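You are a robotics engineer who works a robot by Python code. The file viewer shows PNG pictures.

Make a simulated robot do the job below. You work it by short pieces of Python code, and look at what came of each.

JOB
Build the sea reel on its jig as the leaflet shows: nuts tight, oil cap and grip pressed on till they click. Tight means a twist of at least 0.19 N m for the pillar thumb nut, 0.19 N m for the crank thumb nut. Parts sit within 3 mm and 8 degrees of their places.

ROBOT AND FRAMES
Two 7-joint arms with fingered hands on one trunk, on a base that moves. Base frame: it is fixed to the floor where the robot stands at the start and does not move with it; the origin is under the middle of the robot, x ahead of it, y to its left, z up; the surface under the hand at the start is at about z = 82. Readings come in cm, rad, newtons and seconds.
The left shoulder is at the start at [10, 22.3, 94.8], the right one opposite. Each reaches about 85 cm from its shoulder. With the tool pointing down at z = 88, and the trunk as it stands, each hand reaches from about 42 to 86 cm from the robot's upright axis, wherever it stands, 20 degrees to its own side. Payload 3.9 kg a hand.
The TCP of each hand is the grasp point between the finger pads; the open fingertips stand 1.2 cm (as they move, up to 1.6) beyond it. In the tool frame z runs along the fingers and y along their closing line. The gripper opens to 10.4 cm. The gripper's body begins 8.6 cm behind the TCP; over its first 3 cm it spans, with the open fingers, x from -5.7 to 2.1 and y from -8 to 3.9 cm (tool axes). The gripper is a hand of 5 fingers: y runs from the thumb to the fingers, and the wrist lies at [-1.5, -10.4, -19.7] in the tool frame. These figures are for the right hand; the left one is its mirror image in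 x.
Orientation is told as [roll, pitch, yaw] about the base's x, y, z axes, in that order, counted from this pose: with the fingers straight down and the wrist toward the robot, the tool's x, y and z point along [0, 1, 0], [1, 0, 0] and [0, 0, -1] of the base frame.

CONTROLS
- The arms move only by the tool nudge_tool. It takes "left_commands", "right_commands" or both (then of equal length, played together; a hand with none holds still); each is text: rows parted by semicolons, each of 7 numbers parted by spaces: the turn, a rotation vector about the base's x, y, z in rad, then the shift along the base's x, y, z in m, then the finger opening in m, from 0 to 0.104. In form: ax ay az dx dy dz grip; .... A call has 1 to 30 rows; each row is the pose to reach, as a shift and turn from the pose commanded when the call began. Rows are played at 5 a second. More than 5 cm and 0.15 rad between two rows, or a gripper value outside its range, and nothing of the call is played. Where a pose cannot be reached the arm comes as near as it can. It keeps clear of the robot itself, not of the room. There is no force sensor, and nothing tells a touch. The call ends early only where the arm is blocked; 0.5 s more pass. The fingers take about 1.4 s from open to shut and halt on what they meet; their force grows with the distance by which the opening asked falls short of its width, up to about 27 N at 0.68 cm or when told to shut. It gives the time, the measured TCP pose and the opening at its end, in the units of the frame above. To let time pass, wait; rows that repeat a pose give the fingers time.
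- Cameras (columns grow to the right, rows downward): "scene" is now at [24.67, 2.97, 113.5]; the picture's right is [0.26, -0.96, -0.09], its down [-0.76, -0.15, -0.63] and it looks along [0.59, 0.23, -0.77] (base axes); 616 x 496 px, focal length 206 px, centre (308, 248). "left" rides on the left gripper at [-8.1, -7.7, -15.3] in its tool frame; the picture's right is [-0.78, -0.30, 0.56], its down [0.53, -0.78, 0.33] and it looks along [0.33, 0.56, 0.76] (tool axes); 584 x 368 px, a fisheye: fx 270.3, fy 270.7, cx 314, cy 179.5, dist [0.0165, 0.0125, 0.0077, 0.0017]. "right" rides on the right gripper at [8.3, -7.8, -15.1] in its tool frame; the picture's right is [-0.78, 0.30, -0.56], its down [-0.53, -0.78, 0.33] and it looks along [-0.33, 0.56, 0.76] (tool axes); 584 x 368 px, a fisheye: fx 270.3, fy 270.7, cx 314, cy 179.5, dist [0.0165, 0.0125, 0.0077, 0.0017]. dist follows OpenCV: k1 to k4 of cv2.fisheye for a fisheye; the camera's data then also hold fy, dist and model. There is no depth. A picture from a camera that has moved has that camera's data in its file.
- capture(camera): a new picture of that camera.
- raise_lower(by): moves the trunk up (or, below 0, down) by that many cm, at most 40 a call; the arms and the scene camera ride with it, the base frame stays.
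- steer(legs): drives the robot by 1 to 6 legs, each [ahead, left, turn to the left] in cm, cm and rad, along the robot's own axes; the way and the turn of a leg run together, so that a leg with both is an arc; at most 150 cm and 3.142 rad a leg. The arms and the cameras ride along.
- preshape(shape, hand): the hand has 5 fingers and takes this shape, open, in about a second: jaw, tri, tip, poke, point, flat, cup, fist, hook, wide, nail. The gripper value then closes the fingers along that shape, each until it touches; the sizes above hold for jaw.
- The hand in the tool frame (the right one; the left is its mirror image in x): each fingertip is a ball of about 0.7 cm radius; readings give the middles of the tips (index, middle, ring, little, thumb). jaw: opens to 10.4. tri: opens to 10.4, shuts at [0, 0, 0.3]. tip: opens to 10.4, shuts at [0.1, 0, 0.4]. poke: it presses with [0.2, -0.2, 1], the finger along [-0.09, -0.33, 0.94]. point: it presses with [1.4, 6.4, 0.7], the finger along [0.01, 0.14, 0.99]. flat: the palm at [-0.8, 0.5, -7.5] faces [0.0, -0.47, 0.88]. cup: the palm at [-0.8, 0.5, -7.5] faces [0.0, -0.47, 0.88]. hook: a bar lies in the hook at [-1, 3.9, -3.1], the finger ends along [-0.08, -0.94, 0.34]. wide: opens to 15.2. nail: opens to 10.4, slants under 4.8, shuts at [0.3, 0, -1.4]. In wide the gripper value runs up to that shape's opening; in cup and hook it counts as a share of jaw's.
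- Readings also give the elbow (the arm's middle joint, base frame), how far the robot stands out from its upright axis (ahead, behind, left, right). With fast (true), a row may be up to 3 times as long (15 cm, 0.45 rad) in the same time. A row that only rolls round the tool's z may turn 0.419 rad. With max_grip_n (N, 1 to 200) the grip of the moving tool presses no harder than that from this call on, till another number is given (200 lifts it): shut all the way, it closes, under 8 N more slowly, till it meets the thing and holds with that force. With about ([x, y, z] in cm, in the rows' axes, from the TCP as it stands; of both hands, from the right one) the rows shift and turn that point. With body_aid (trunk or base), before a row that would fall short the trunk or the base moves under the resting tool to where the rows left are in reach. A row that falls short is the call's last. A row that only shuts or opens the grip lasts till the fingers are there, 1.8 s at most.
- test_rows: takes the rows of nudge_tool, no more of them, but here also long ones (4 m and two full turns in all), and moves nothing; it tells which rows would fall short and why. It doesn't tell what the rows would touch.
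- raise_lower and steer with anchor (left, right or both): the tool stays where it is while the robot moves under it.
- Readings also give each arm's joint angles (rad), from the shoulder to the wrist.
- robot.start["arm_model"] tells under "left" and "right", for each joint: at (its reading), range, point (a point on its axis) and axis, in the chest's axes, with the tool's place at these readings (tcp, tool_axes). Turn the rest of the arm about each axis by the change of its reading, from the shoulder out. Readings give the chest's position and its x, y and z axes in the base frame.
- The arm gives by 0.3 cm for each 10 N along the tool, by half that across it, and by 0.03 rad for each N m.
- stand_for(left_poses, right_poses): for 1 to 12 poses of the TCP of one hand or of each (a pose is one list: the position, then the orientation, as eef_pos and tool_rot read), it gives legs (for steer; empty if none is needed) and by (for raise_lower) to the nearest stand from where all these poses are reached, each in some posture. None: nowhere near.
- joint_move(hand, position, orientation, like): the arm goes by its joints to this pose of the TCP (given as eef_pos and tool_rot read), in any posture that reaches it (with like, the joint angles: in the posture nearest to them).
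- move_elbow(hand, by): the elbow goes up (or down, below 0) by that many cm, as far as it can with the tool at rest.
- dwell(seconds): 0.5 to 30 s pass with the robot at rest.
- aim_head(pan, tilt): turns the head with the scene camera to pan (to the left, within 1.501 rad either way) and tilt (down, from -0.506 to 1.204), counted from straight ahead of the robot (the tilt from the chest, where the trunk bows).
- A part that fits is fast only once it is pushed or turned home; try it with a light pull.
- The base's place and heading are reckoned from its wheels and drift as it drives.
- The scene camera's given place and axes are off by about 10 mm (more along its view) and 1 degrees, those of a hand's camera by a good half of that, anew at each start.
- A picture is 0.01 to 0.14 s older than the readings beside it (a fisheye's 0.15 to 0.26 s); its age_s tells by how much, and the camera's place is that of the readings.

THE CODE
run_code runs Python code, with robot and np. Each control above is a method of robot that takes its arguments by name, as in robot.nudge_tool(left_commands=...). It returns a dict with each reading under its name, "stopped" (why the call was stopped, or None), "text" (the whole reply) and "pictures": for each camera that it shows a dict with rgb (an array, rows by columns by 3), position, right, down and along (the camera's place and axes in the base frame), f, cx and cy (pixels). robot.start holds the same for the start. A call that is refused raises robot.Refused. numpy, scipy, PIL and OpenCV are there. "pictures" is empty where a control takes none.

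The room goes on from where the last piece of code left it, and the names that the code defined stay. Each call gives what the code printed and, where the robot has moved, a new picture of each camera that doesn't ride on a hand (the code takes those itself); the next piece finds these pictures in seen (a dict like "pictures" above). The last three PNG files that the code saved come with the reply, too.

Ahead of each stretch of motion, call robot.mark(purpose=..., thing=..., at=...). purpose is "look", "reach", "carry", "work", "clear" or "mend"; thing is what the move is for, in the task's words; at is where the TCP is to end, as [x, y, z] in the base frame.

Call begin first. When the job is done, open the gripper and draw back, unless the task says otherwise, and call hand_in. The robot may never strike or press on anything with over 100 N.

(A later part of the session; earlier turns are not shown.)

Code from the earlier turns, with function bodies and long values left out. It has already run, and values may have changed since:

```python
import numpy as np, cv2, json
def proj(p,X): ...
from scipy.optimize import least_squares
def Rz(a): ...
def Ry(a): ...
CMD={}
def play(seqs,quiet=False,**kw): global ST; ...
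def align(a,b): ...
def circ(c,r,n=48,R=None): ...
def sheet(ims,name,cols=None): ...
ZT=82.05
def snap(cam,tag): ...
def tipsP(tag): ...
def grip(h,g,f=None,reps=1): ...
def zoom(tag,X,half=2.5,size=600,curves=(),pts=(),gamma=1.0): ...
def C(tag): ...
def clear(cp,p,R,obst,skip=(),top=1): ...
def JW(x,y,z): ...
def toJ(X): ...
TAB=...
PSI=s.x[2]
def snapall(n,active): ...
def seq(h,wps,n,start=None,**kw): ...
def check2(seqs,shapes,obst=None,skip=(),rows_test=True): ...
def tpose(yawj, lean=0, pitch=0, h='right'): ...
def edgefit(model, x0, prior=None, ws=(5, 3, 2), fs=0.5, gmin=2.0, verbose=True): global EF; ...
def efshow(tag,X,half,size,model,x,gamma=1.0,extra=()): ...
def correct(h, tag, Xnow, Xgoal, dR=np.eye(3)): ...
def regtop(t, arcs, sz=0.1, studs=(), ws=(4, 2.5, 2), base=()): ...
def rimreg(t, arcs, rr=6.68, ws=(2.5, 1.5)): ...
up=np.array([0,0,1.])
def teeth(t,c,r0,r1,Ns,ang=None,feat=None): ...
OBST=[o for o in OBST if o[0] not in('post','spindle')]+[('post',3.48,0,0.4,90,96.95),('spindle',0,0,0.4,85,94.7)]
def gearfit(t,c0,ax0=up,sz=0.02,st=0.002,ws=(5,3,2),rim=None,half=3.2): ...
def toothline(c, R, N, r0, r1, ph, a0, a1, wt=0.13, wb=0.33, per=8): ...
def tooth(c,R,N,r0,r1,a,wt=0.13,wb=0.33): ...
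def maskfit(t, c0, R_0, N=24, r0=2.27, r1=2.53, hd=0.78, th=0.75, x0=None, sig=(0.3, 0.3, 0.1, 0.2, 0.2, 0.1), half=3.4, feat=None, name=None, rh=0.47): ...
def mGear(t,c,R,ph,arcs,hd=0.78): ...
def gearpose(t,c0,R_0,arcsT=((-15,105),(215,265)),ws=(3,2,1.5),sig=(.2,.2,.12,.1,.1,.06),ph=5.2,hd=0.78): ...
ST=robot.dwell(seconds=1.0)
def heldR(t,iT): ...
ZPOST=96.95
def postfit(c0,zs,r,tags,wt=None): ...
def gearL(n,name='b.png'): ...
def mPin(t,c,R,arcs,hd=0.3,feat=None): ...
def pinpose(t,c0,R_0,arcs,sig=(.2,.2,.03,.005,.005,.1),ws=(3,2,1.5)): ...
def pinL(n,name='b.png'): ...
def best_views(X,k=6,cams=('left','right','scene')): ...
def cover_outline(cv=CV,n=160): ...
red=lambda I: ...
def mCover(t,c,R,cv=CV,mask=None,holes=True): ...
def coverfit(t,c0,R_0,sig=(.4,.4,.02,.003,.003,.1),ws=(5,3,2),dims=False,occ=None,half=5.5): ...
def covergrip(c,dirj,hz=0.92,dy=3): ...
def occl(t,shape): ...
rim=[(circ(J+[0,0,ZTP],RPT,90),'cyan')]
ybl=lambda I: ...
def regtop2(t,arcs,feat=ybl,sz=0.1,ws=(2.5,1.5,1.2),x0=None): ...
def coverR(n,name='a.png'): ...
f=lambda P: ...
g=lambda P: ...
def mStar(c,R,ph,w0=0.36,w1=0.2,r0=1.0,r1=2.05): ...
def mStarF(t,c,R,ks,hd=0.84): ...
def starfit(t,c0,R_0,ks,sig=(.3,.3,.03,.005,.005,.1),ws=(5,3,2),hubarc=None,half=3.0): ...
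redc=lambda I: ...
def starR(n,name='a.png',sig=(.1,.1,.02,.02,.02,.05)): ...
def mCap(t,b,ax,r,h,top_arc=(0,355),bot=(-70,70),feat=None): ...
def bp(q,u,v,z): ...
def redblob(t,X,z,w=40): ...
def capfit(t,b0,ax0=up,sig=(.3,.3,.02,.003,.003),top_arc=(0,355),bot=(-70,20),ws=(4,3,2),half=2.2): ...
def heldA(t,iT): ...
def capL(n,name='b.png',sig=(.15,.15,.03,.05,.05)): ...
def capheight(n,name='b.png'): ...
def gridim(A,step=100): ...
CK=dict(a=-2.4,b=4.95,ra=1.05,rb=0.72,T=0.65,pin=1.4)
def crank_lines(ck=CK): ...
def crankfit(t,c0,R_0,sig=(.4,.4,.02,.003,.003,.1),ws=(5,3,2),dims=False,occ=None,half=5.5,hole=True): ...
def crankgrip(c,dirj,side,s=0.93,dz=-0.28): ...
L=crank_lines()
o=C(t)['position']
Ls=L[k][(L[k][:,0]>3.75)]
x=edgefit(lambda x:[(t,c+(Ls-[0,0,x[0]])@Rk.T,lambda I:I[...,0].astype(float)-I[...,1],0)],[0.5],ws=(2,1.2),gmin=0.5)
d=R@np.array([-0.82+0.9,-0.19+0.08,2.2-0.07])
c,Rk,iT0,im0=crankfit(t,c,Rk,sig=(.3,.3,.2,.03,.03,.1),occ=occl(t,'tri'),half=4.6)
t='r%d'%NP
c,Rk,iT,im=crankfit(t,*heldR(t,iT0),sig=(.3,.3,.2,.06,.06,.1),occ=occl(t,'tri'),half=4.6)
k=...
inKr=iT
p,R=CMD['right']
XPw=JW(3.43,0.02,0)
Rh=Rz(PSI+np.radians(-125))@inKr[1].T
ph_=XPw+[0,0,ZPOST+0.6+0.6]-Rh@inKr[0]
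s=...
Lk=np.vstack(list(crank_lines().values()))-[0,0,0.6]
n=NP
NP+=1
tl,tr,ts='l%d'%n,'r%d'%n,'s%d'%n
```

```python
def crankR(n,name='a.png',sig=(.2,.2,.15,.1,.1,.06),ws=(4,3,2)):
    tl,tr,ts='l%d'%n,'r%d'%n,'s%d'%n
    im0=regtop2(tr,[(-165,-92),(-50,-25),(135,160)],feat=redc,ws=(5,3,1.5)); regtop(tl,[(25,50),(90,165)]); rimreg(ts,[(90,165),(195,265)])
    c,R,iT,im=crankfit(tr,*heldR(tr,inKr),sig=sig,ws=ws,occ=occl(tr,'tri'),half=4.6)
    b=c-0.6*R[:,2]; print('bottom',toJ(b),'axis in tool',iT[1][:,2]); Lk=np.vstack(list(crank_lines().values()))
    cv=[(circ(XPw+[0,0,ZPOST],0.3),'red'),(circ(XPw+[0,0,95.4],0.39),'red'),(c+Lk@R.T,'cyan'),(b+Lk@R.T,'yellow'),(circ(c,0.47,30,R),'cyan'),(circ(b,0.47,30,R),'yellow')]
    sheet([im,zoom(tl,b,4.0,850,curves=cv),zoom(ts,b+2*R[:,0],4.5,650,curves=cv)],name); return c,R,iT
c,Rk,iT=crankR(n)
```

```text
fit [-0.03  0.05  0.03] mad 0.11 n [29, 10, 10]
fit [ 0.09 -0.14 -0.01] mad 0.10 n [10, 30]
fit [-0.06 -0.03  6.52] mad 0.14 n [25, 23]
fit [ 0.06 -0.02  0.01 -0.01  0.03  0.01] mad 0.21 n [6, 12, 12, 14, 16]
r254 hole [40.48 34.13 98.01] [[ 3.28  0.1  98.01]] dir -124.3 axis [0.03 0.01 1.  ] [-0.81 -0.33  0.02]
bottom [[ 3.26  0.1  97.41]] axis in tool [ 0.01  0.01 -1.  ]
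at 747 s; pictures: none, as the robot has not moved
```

View /workdir/runs/start0/a.png

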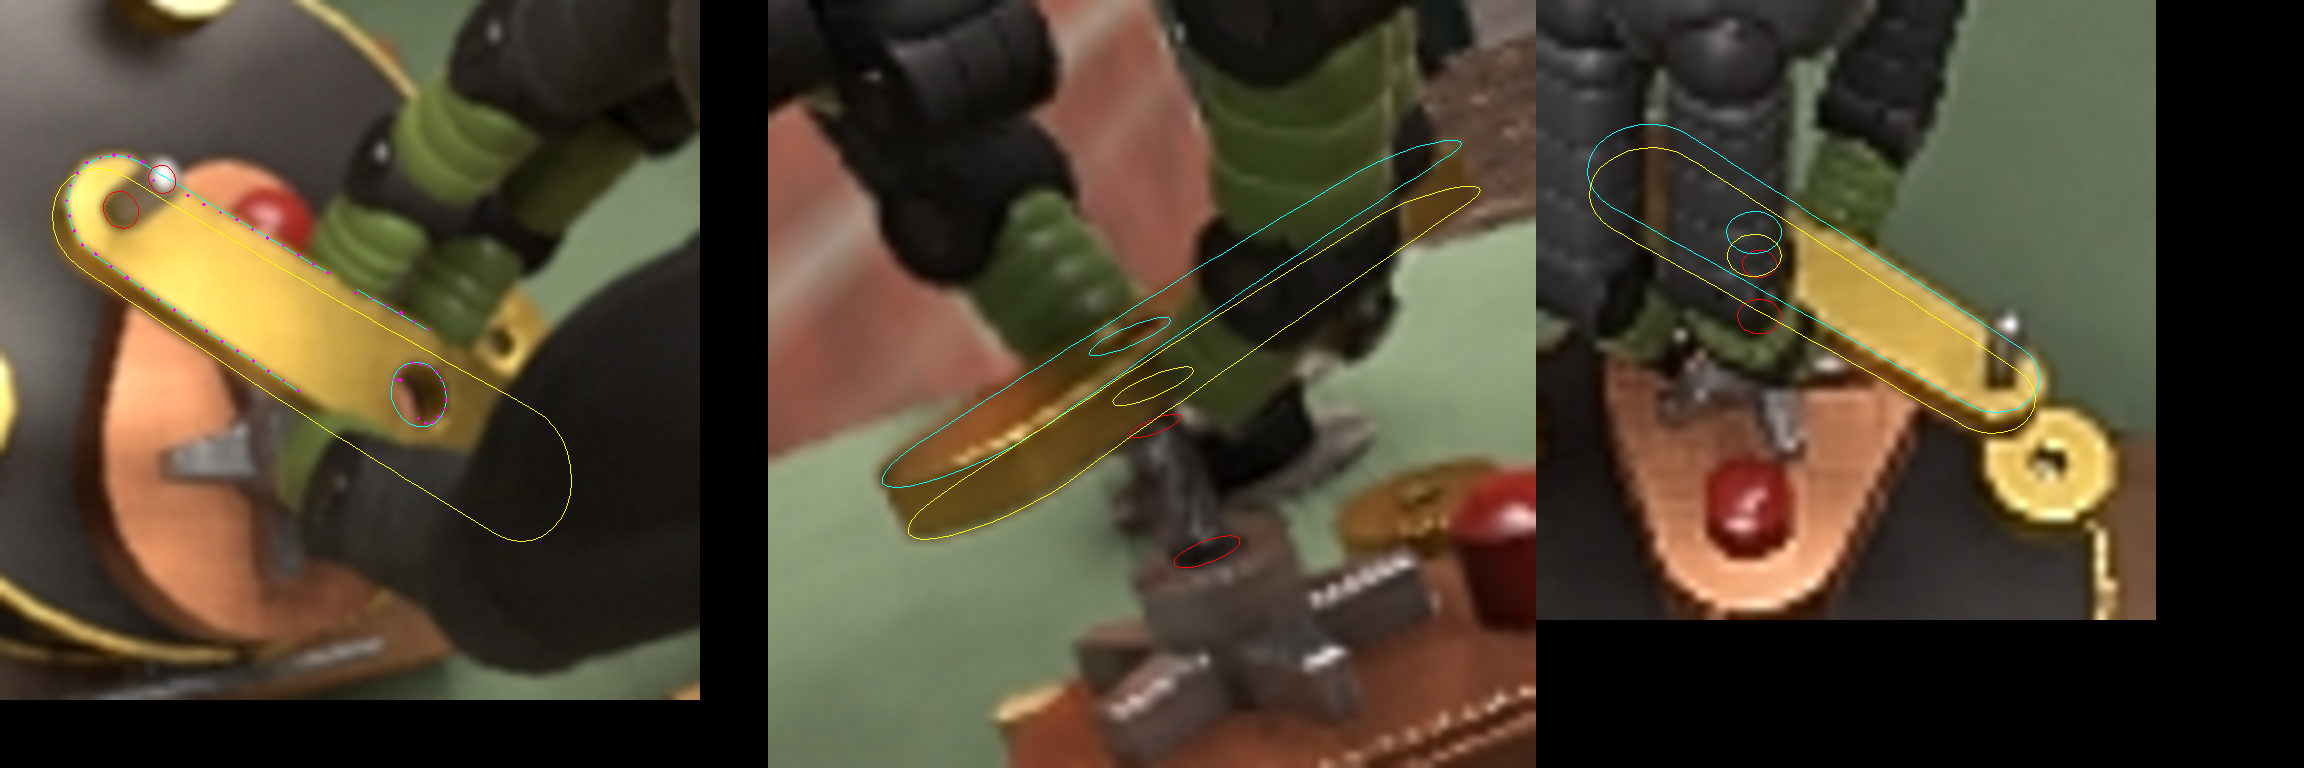

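```python
inKr=iT; p,R=CMD['right']; b=c-0.6*Rk[:,2]
dR=Rz(np.radians(-0.7))@align(Rk[:,2],up)
pg,Rg_=correct('right','r%d'%n,b,JW(3.43,0.01,97.27),dR); print(pg-p)
play({'right':[(p+(pg-p)*np.array([0.7,0.7,0.4]),Rg_,0.0),(pg,Rg_,0.0)]},max_grip_n=10)
snapall(NP,'right'); n=NP; NP+=1
c,Rk,iT=crankR(n,'b.png',sig=(.1,.1,.05,.03,.03,.03),ws=(2.5,1.5))
```

```text
[ 0.16 -0.06 -0.16]
right t=747.8 pos [40.22 33.41 97.92] err [-0.02  0.01 -0.14] rerr [-0.12 -0.2   0.03] gap 1.4
fit [-0.17 -0.12  0.06] mad 0.14 n [29, 10, 10]
fit [ 0.08 -0.16  0.  ] mad 0.10 n [10, 30]
fit [-0.07 -0.05  6.52] mad 0.12 n [25, 23]
fit [-0.   -0.01 -0.01 -0.01  0.    0.  ] mad 0.23 n [19, 12, 14, 18]
r255 hole [40.61 33.94 97.92] [[ 3.37 -0.11 97.92]] dir -125.0 axis [0.   0.01 1.  ] [-0.8  -0.34  0.03]
bottom [[ 3.37 -0.12 97.32]] axis in tool [-0.    0.01 -1.  ]
at 748 s; pictures: scene
```

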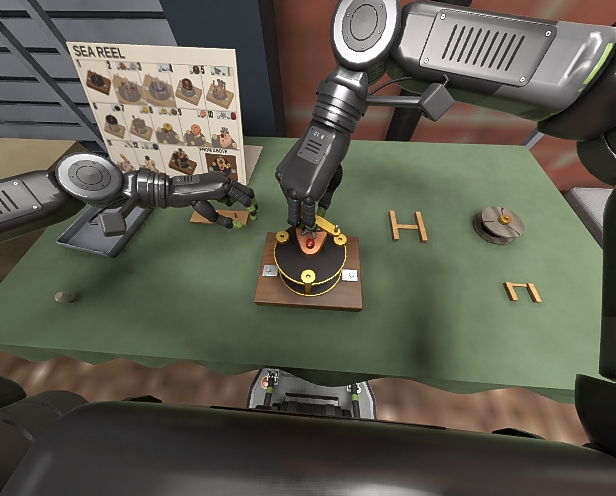

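View /workdir/runs/start0/b.png

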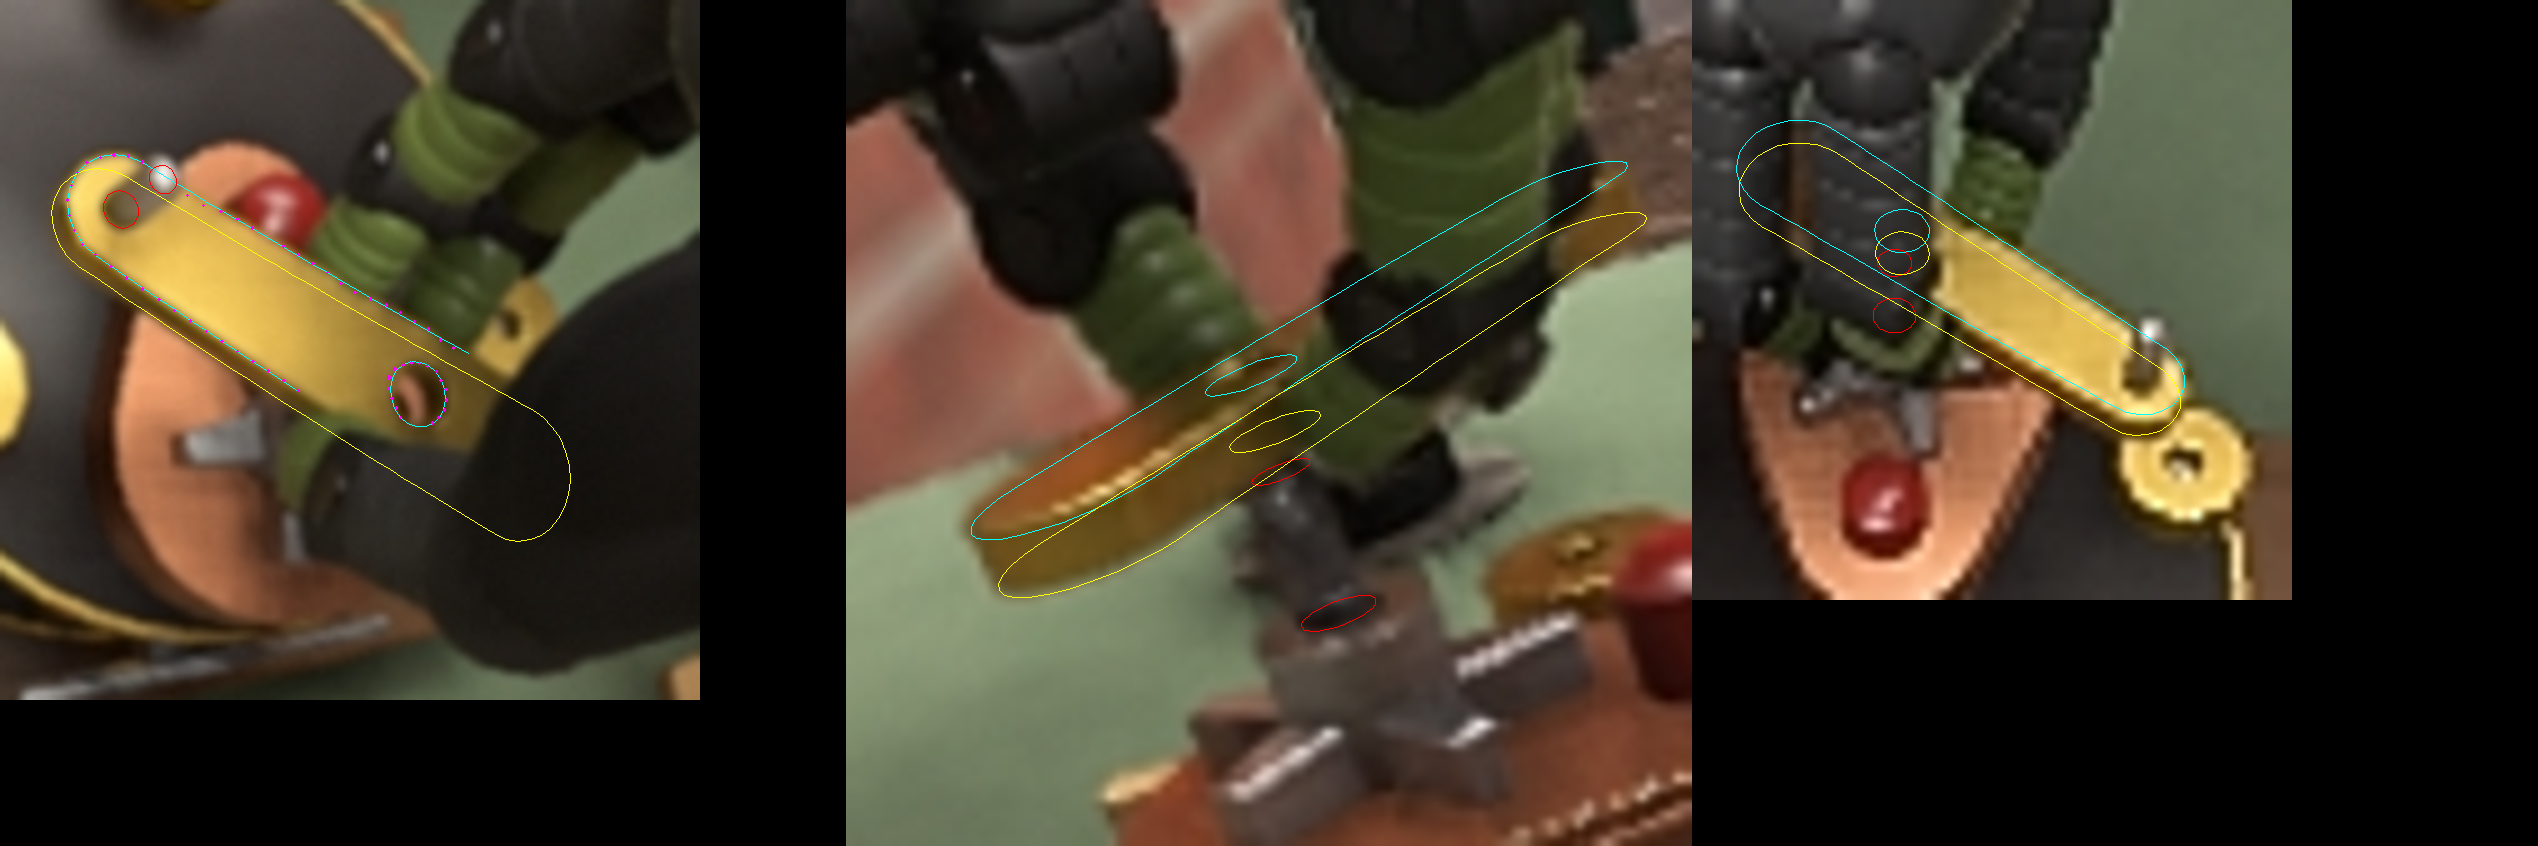

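```python
p,R=CMD['right']; d=Rz(PSI)@np.array([0.045,0.09,0])
play({'right':[(p+d+[0,0,-z],R,0.0) for z in (0.1,0.25,0.4,0.55,0.7,0.82)]},max_grip_n=10)
snapall(NP,'right'); n=NP; NP+=1
c,Rk,iT=crankR(n,'a.png',sig=(.15,.15,.12,.08,.08,.04),ws=(3,2,1.5))
```

```text
right t=749.2 pos [40.29 33.46 97.1 ] err [ 0.02 -0.04 -0.14] rerr [-0.17 -0.18  0.14] gap 1.4
fit [-0.1  -0.06  0.04] mad 0.13 n [29, 10, 10]
fit [ 0.1  -0.15 -0.01] mad 0.11 n [10, 30]
fit [-0.06 -0.03  6.52] mad 0.13 n [25, 23]
fit [-0.    0.01 -0.    0.01  0.01 -0.  ] mad 0.17 n [20, 12, 14, 21]
r256 hole [40.75 34.09 97.05] [[ 3.53  0.02 97.05]] dir -125.1 axis [ 0.01 -0.01  1.  ] [-0.81 -0.33  0.02]
bottom [[ 3.53  0.02 96.45]] axis in tool [ 0.01 -0.   -1.  ]
at 749 s; pictures: scene
```

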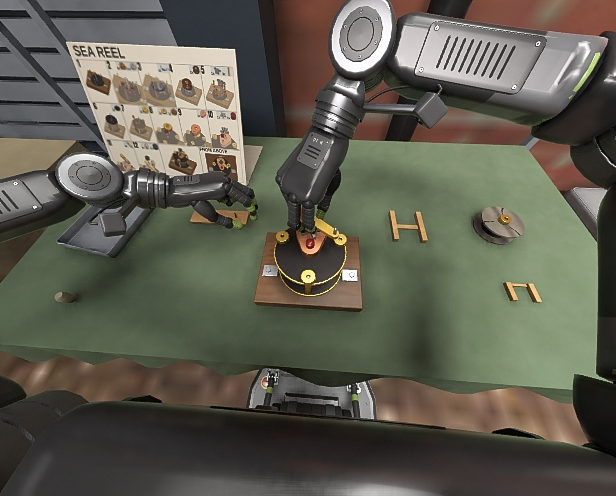

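View /workdir/runs/start0/a.png

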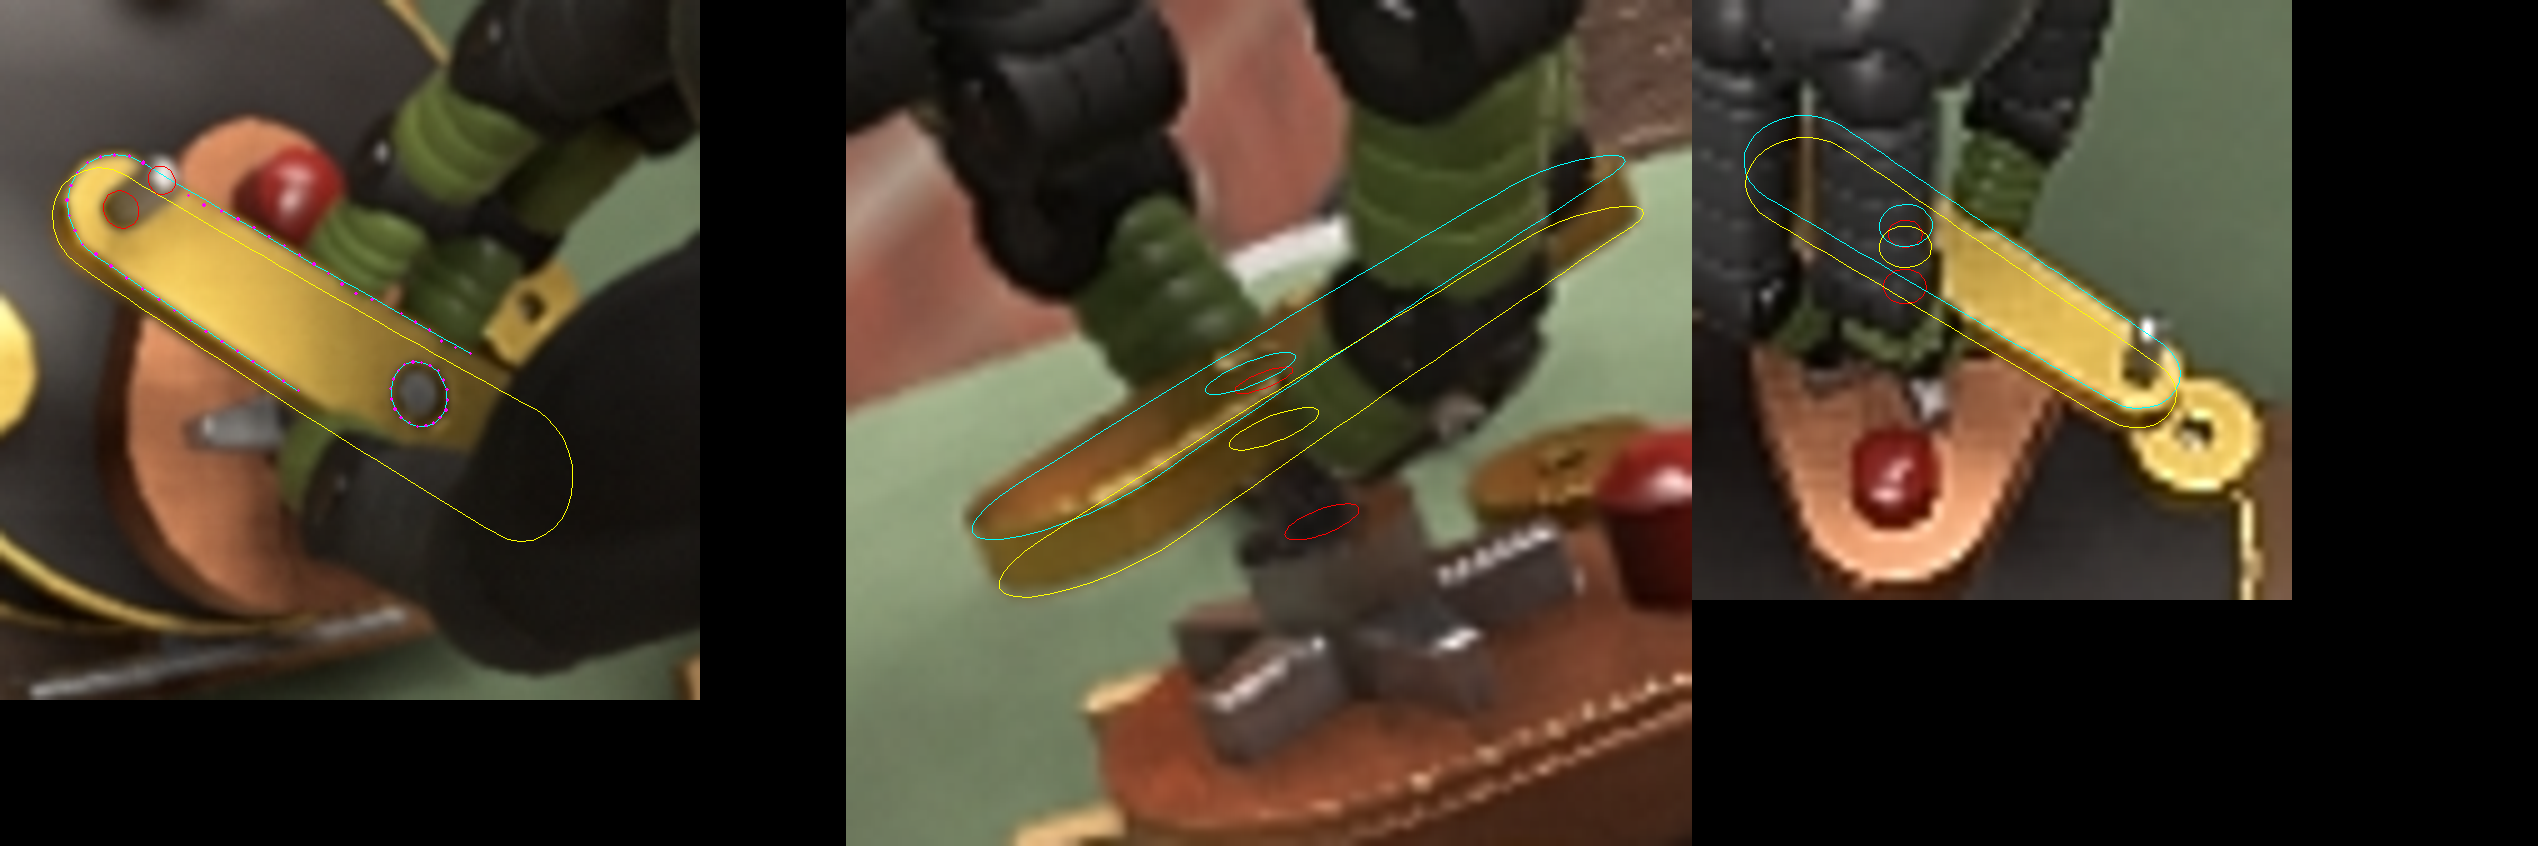

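```python
p,R=CMD['right']; d=Rz(PSI)@np.array([-0.04,0.0,0])
play({'right':[(p+d+[0,0,-z],R,0.0) for z in (0.25,0.55,0.8,0.98,1.12)]},max_grip_n=10)
snapall(NP,'right'); n=NP; NP+=1
c,Rk,iT=crankR(n,'b.png',sig=(.15,.15,.12,.08,.08,.04),ws=(3,2,1.5))
```

```text
right t=750.4 pos [40.08 33.47 96.05] err [-0.15 -0.02 -0.07] rerr [-0.07 -0.1   0.14] gap 1.43
fit [-0.02 -0.01  0.04] mad 0.10 n [29, 10, 10]
fit [ 0.11 -0.14 -0.01] mad 0.12 n [10, 30]
fit [-0.05 -0.03  6.52] mad 0.15 n [25, 23]
fit [ 0.01 -0.03  0.04 -0.01 -0.    0.  ] mad 0.21 n [20, 11, 14, 18]
r257 hole [40.7  34.04 96.05] [[ 3.47 -0.02 96.05]] dir -124.9 axis [0.   0.02 1.  ] [-0.79 -0.35 -0.01]
bottom [[ 3.47 -0.03 95.45]] axis in tool [-0.    0.02 -1.  ]
at 750 s; pictures: scene
```

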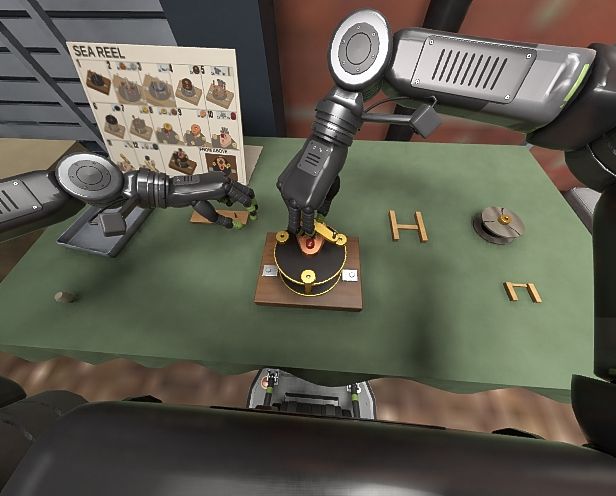

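View /workdir/runs/start0/b.png

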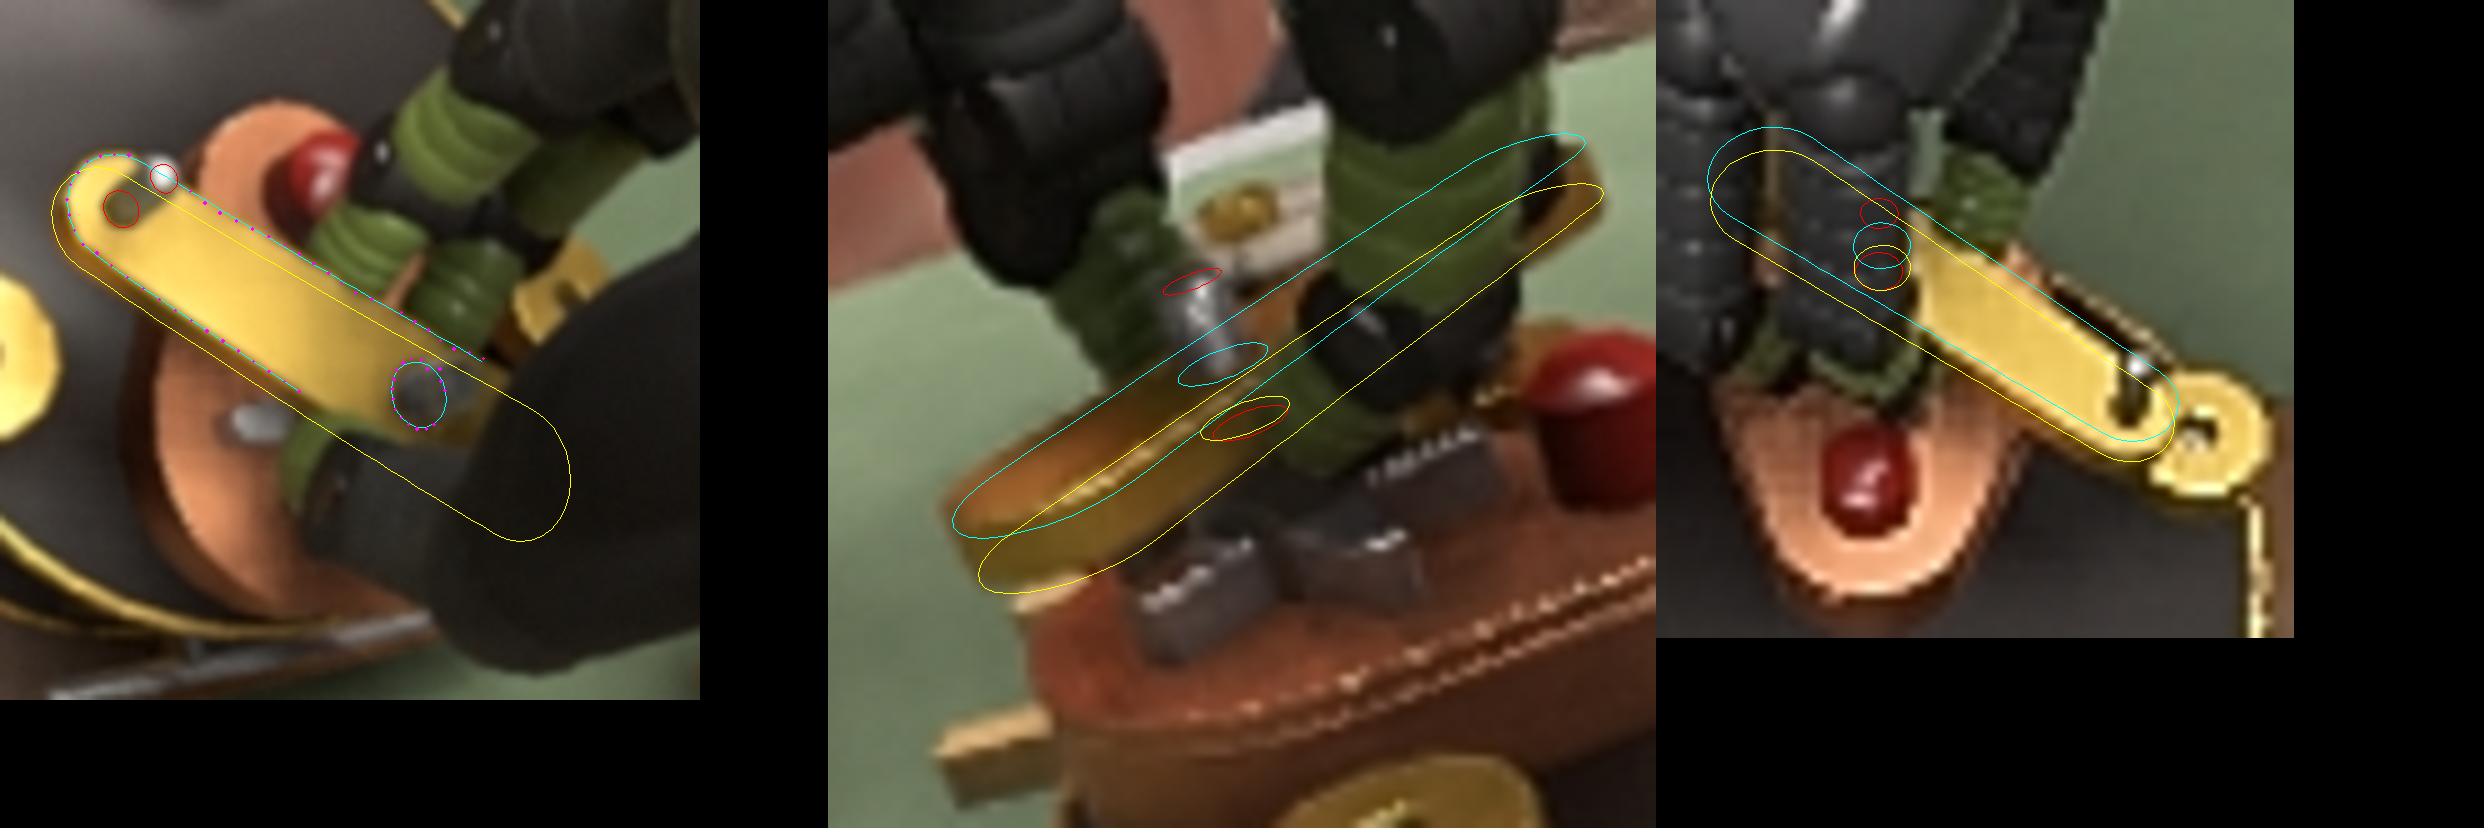

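```python
p,R=CMD['right']; p=p+[0,0,-0.12]
play({'right':[(p,R,0.0)]},max_grip_n=10)
robot.mark(purpose='clear',thing='crank',at=list(map(float,p+[0,0,3.0])))
p=p+[0,0,0.1]-0.1*R[:,1]
play({'right':[(p,R,2.3),(p,R,2.3)]},max_grip_n=10); print(ST['right_fingertips'])
play({'right':[(p+[0,0,z],R,2.4) for z in (0.7,1.8,3.0)]})
snapall(NP,'right'); n=NP; NP+=1
def crankS(n,name='a.png',c0=None,R0_=None,occ=True,arcs=[(-165,-92),(-50,-25),(135,160)]):
    tl,tr,ts='l%d'%n,'r%d'%n,'s%d'%n
    regtop2(tr,arcs,feat=redc,ws=(5,3,1.5)); regtop(tl,[(25,50),(90,165)]); rimreg(ts,[(90,165),(195,265)])
    c,R,iT,im=crankfit(tr,XPw+[0,0,96.0],Rz(PSI+np.radians(-125)),sig=(.1,.1,.1,.08,.08,.1),ws=(4,3,2),occ=occl(tr,'tri'),half=4.6,hole=False)
    b=c-0.6*R[:,2]; Lk=np.vstack(list(crank_lines().values()))
    cv=[(circ(XPw+[0,0,ZPOST],0.3),'red'),(c+Lk@R.T,'cyan'),(b+Lk@R.T,'yellow')]
    sheet([im,zoom(tl,b+R[:,0],4.5,850,curves=cv),zoom(ts,b+1.5*R[:,0],5,650,curves=cv)],name); return c,R
c,Rk=crankS(n)
```

```text
right t=750.9 pos [40.08 33.46 96.  ] err [-0.15 -0.03  0.  ] rerr [-0.07 -0.1   0.14] gap 1.44
right t=751.9 pos [40.27 33.47 95.96] err [-0.05  0.02 -0.13] rerr [-0.17 -0.18  0.14] gap 2.05
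[[0.81, 1.65, 0.36], [-0.93, 1.64, 0.32], [-2.46, -0.46, -6.58], [-3.64, -0.47, -7.07], [-0.12, -1.95, 0.32]]
right t=752.9 pos [40.2  33.35 99.07] err [-0.12 -0.1  -0.02] rerr [-0.12 -0.07  0.14] gap 2.4
fit [ 0.02  0.05 -0.31] mad 0.17 n [29, 10, 10]
fit [ 0.1  -0.15 -0.01] mad 0.11 n [10, 30]
fit [-0.04 -0.03  6.52] mad 0.13 n [25, 23]
fit [ 0.04 -0.06 -0.03  0.05 -0.    0.03] mad 0.23 n [24, 12, 17]
r258 hole [40.69 34.01 95.97] [[ 3.46 -0.05 95.97]] dir -123.1 axis [-0.01 -0.05  1.  ] [-0.77 -0.21  2.78]
at 753 s; pictures: scene
```

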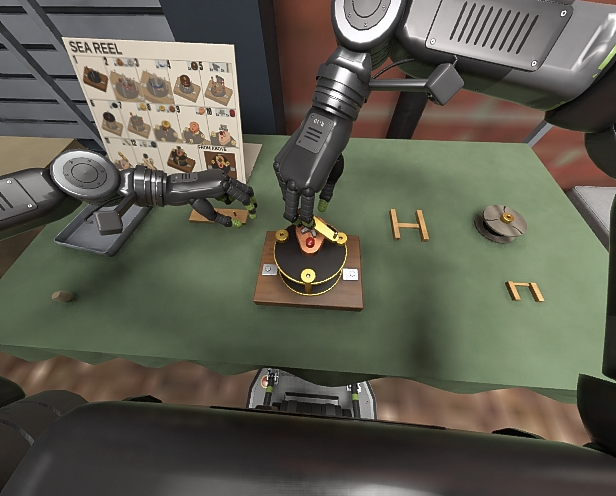

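View /workdir/runs/start0/a.png

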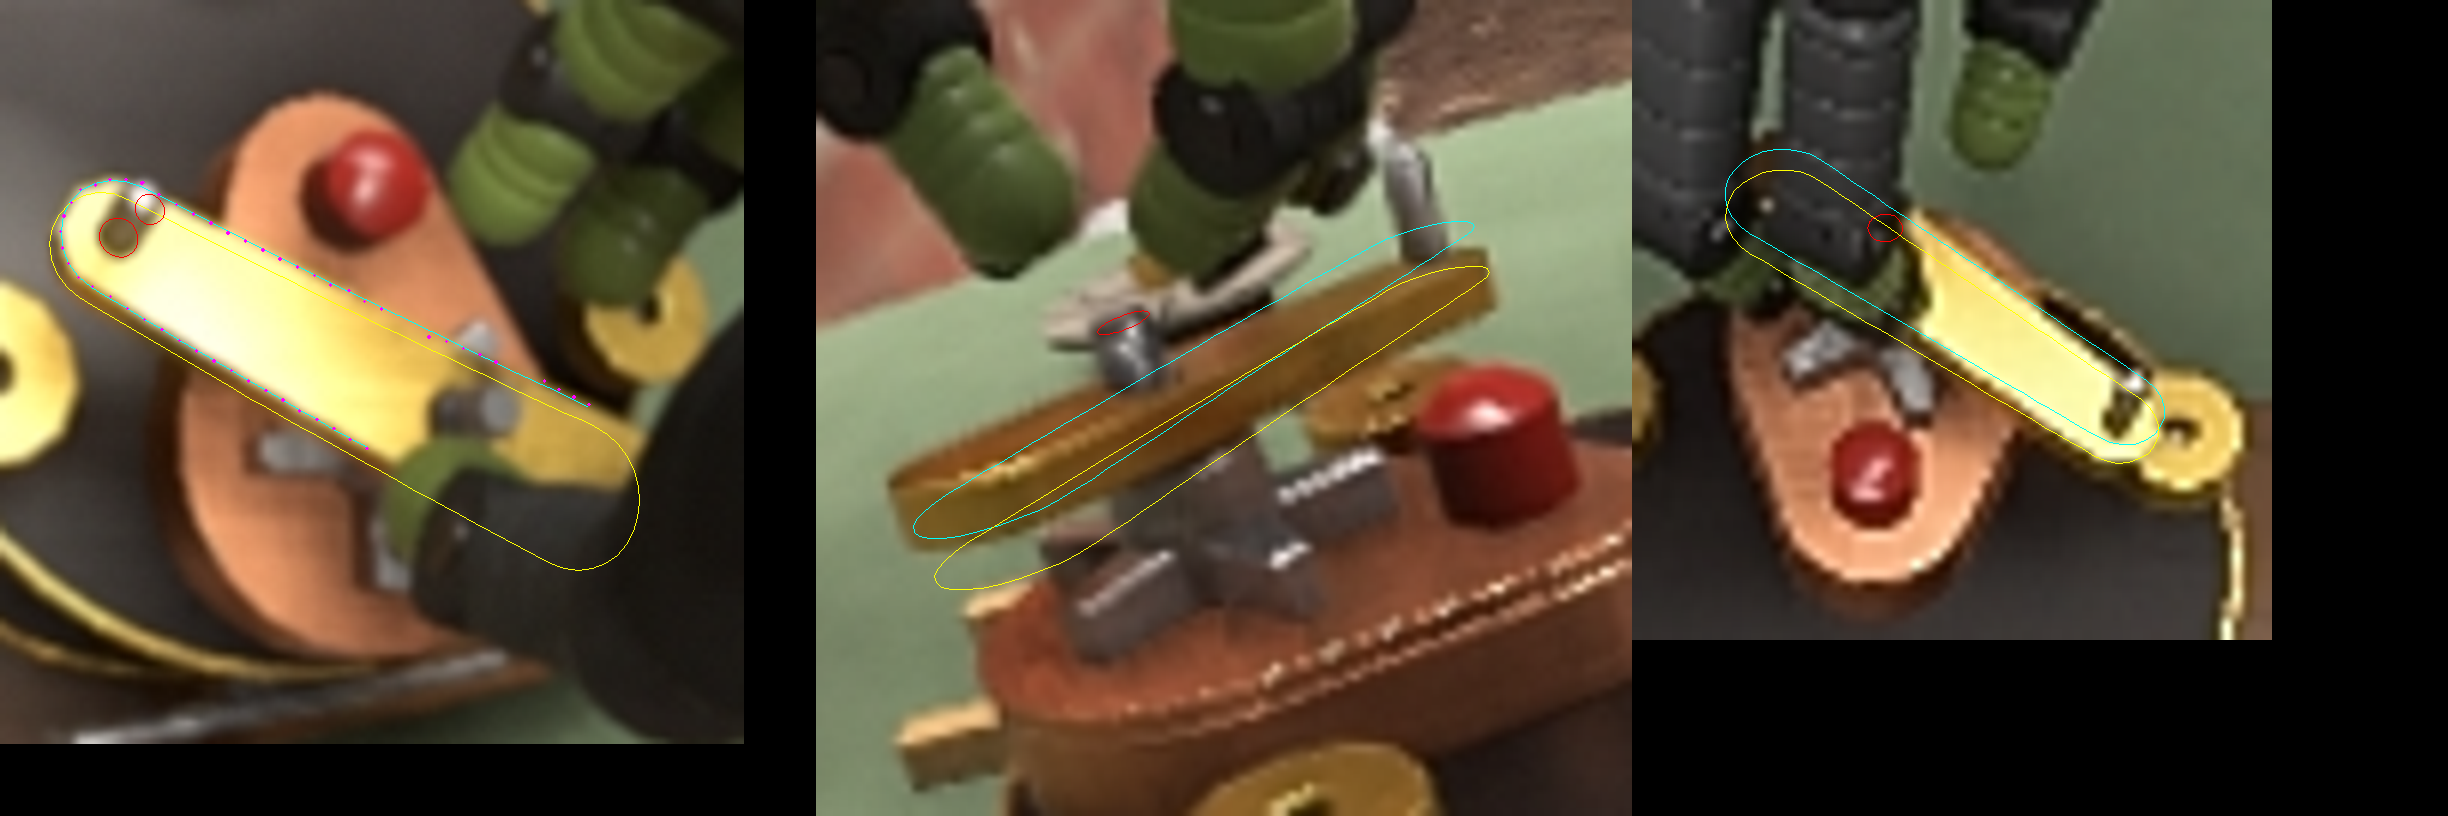

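```python
tl,tr,ts='l%d'%n,'r%d'%n,'s%d'%n
Lk=np.vstack(list(crank_lines().values())); ims=[]
def tipped(th,dirj=-125,sh=0):
    R=Rz(PSI+np.radians(dirj))@Ry(th); piv=XPw+[0,0,95.4]+0.88*Rz(PSI+np.radians(dirj))[:,0]
    return piv+R@np.array([-0.88+sh,0,0.6]),R
for th in (0.11,0.15):
    c,R=tipped(th,-124); pb=c+4.98*R[:,0]
    cv=[(c+Lk@R.T,'cyan'),(c-0.6*R[:,2]+Lk@R.T,'yellow'),(circ(pb,0.28,20,R),'red'),(circ(pb+1.35*R[:,2],0.2,20,R),'red')]
    ims.append(zoom(tl,c+R[:,0],4.5,800,curves=cv))
ims.append(zoom(tr,c+R[:,0],4.5,700,curves=cv))
sheet(ims,'b.png')
Xb=np.array([67,34,83.0]); bv=best_views(Xb,10); print(bv)
sheet([zoom(t,Xb,2.6,450,gamma=0.7) for _,t,_ in bv[:10:2]],'a.png')
```

```text
[(14.4, 'r40', 75), (14.4, 'r41', 75), (17.0, 'r39', 78), (17.3, 'r42', 78), (22.8, 'r24', 55), (27.4, 'r30', 31), (27.4, 'r31', 31), (27.4, 'r32', 31), (27.4, 'r33', 31), (27.4, 'r34', 31)]
at 753 s; pictures: none, as the robot has not moved
```

View /workdir/runs/start0/b.png

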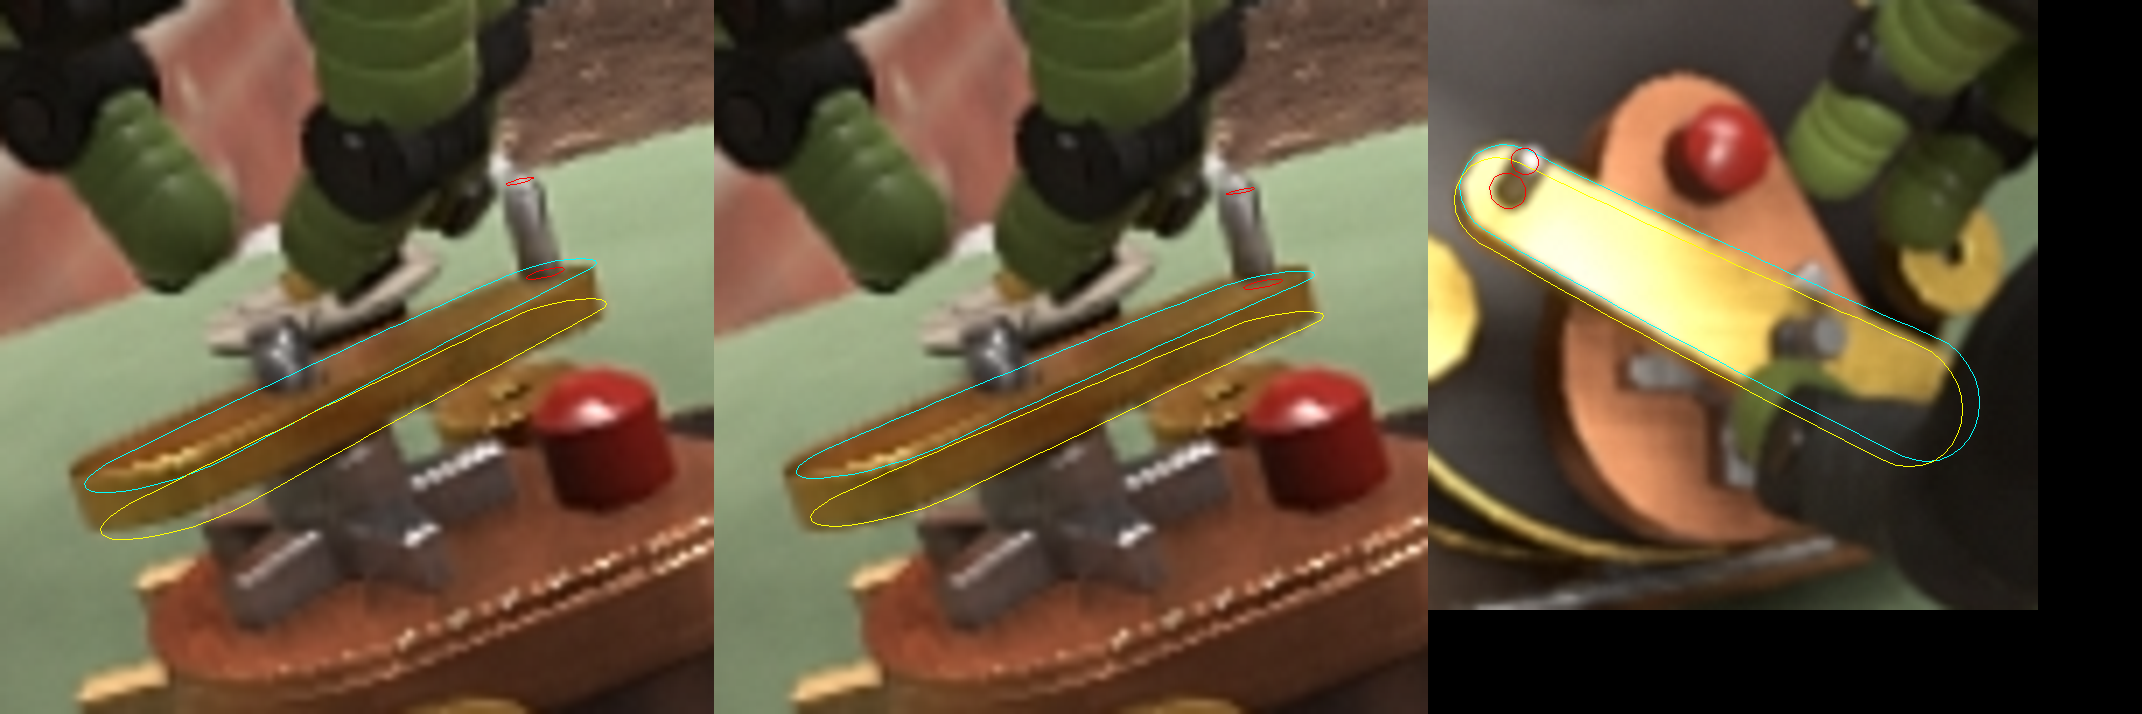

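View /workdir/runs/start0/a.png

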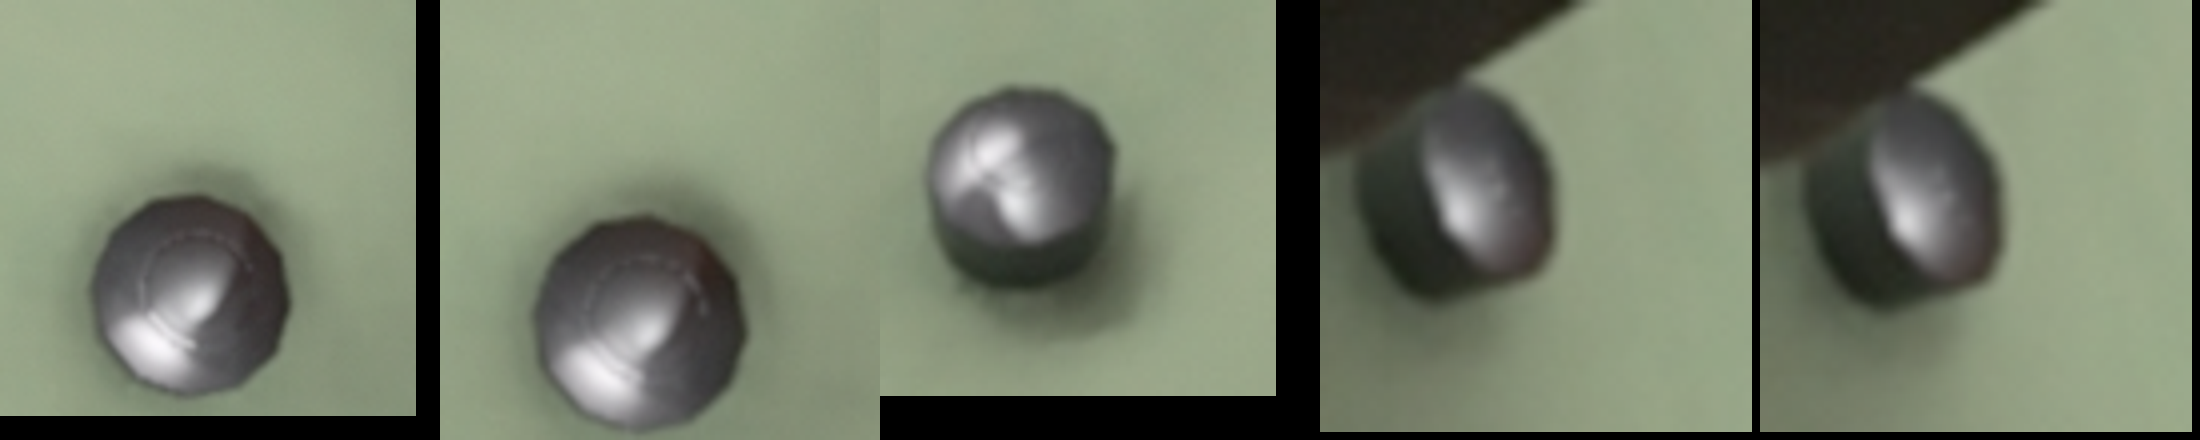

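```python
ims=[]
for t in ('r24','r39','r30'):
    q=C(t); I=q['rgb'].astype(float); uv=proj(q,Xb)[0].astype(int); sub=(I[...,1]-I[...,0]<4); w=int(3.0*270/np.linalg.norm(q['position']-Xb))
    yy,xx=np.nonzero(sub[uv[1]-w:uv[1]+w,uv[0]-w:uv[0]+w]); u0=np.array([np.median(xx)+uv[0]-w,np.median(yy)+uv[1]-w])
    x0=least_squares(lambda x:proj(q,np.r_[x,ZT+0.7])[0]-u0,Xb[:2]).x if t!='r30' else x[:2]
    m=lambda x:mCap(t,np.r_[x[:2],ZT],up,x[2],x[3],top_arc=(0,355) if t!='r30' else (-100,100))
    x=edgefit(m,np.r_[x0,1.22,1.15],ws=(5,3,2),gmin=1,prior=lambda x:[(x[3]-1.15)/0.3]); ims.append(efshow(t,np.r_[x[:2],82.7],2,600,m,x,gamma=0.7))
sheet(ims,'a.png')
```

```text
fit [66.15 33.83  1.23  1.12] mad 0.17 n [32, 14]
fit [65.8  33.67  1.28  0.95] mad 0.51 n [36, 13]
fit [66.09 33.93  1.32  1.08] mad 0.24 n [30, 12]
at 753 s; pictures: a.png
```

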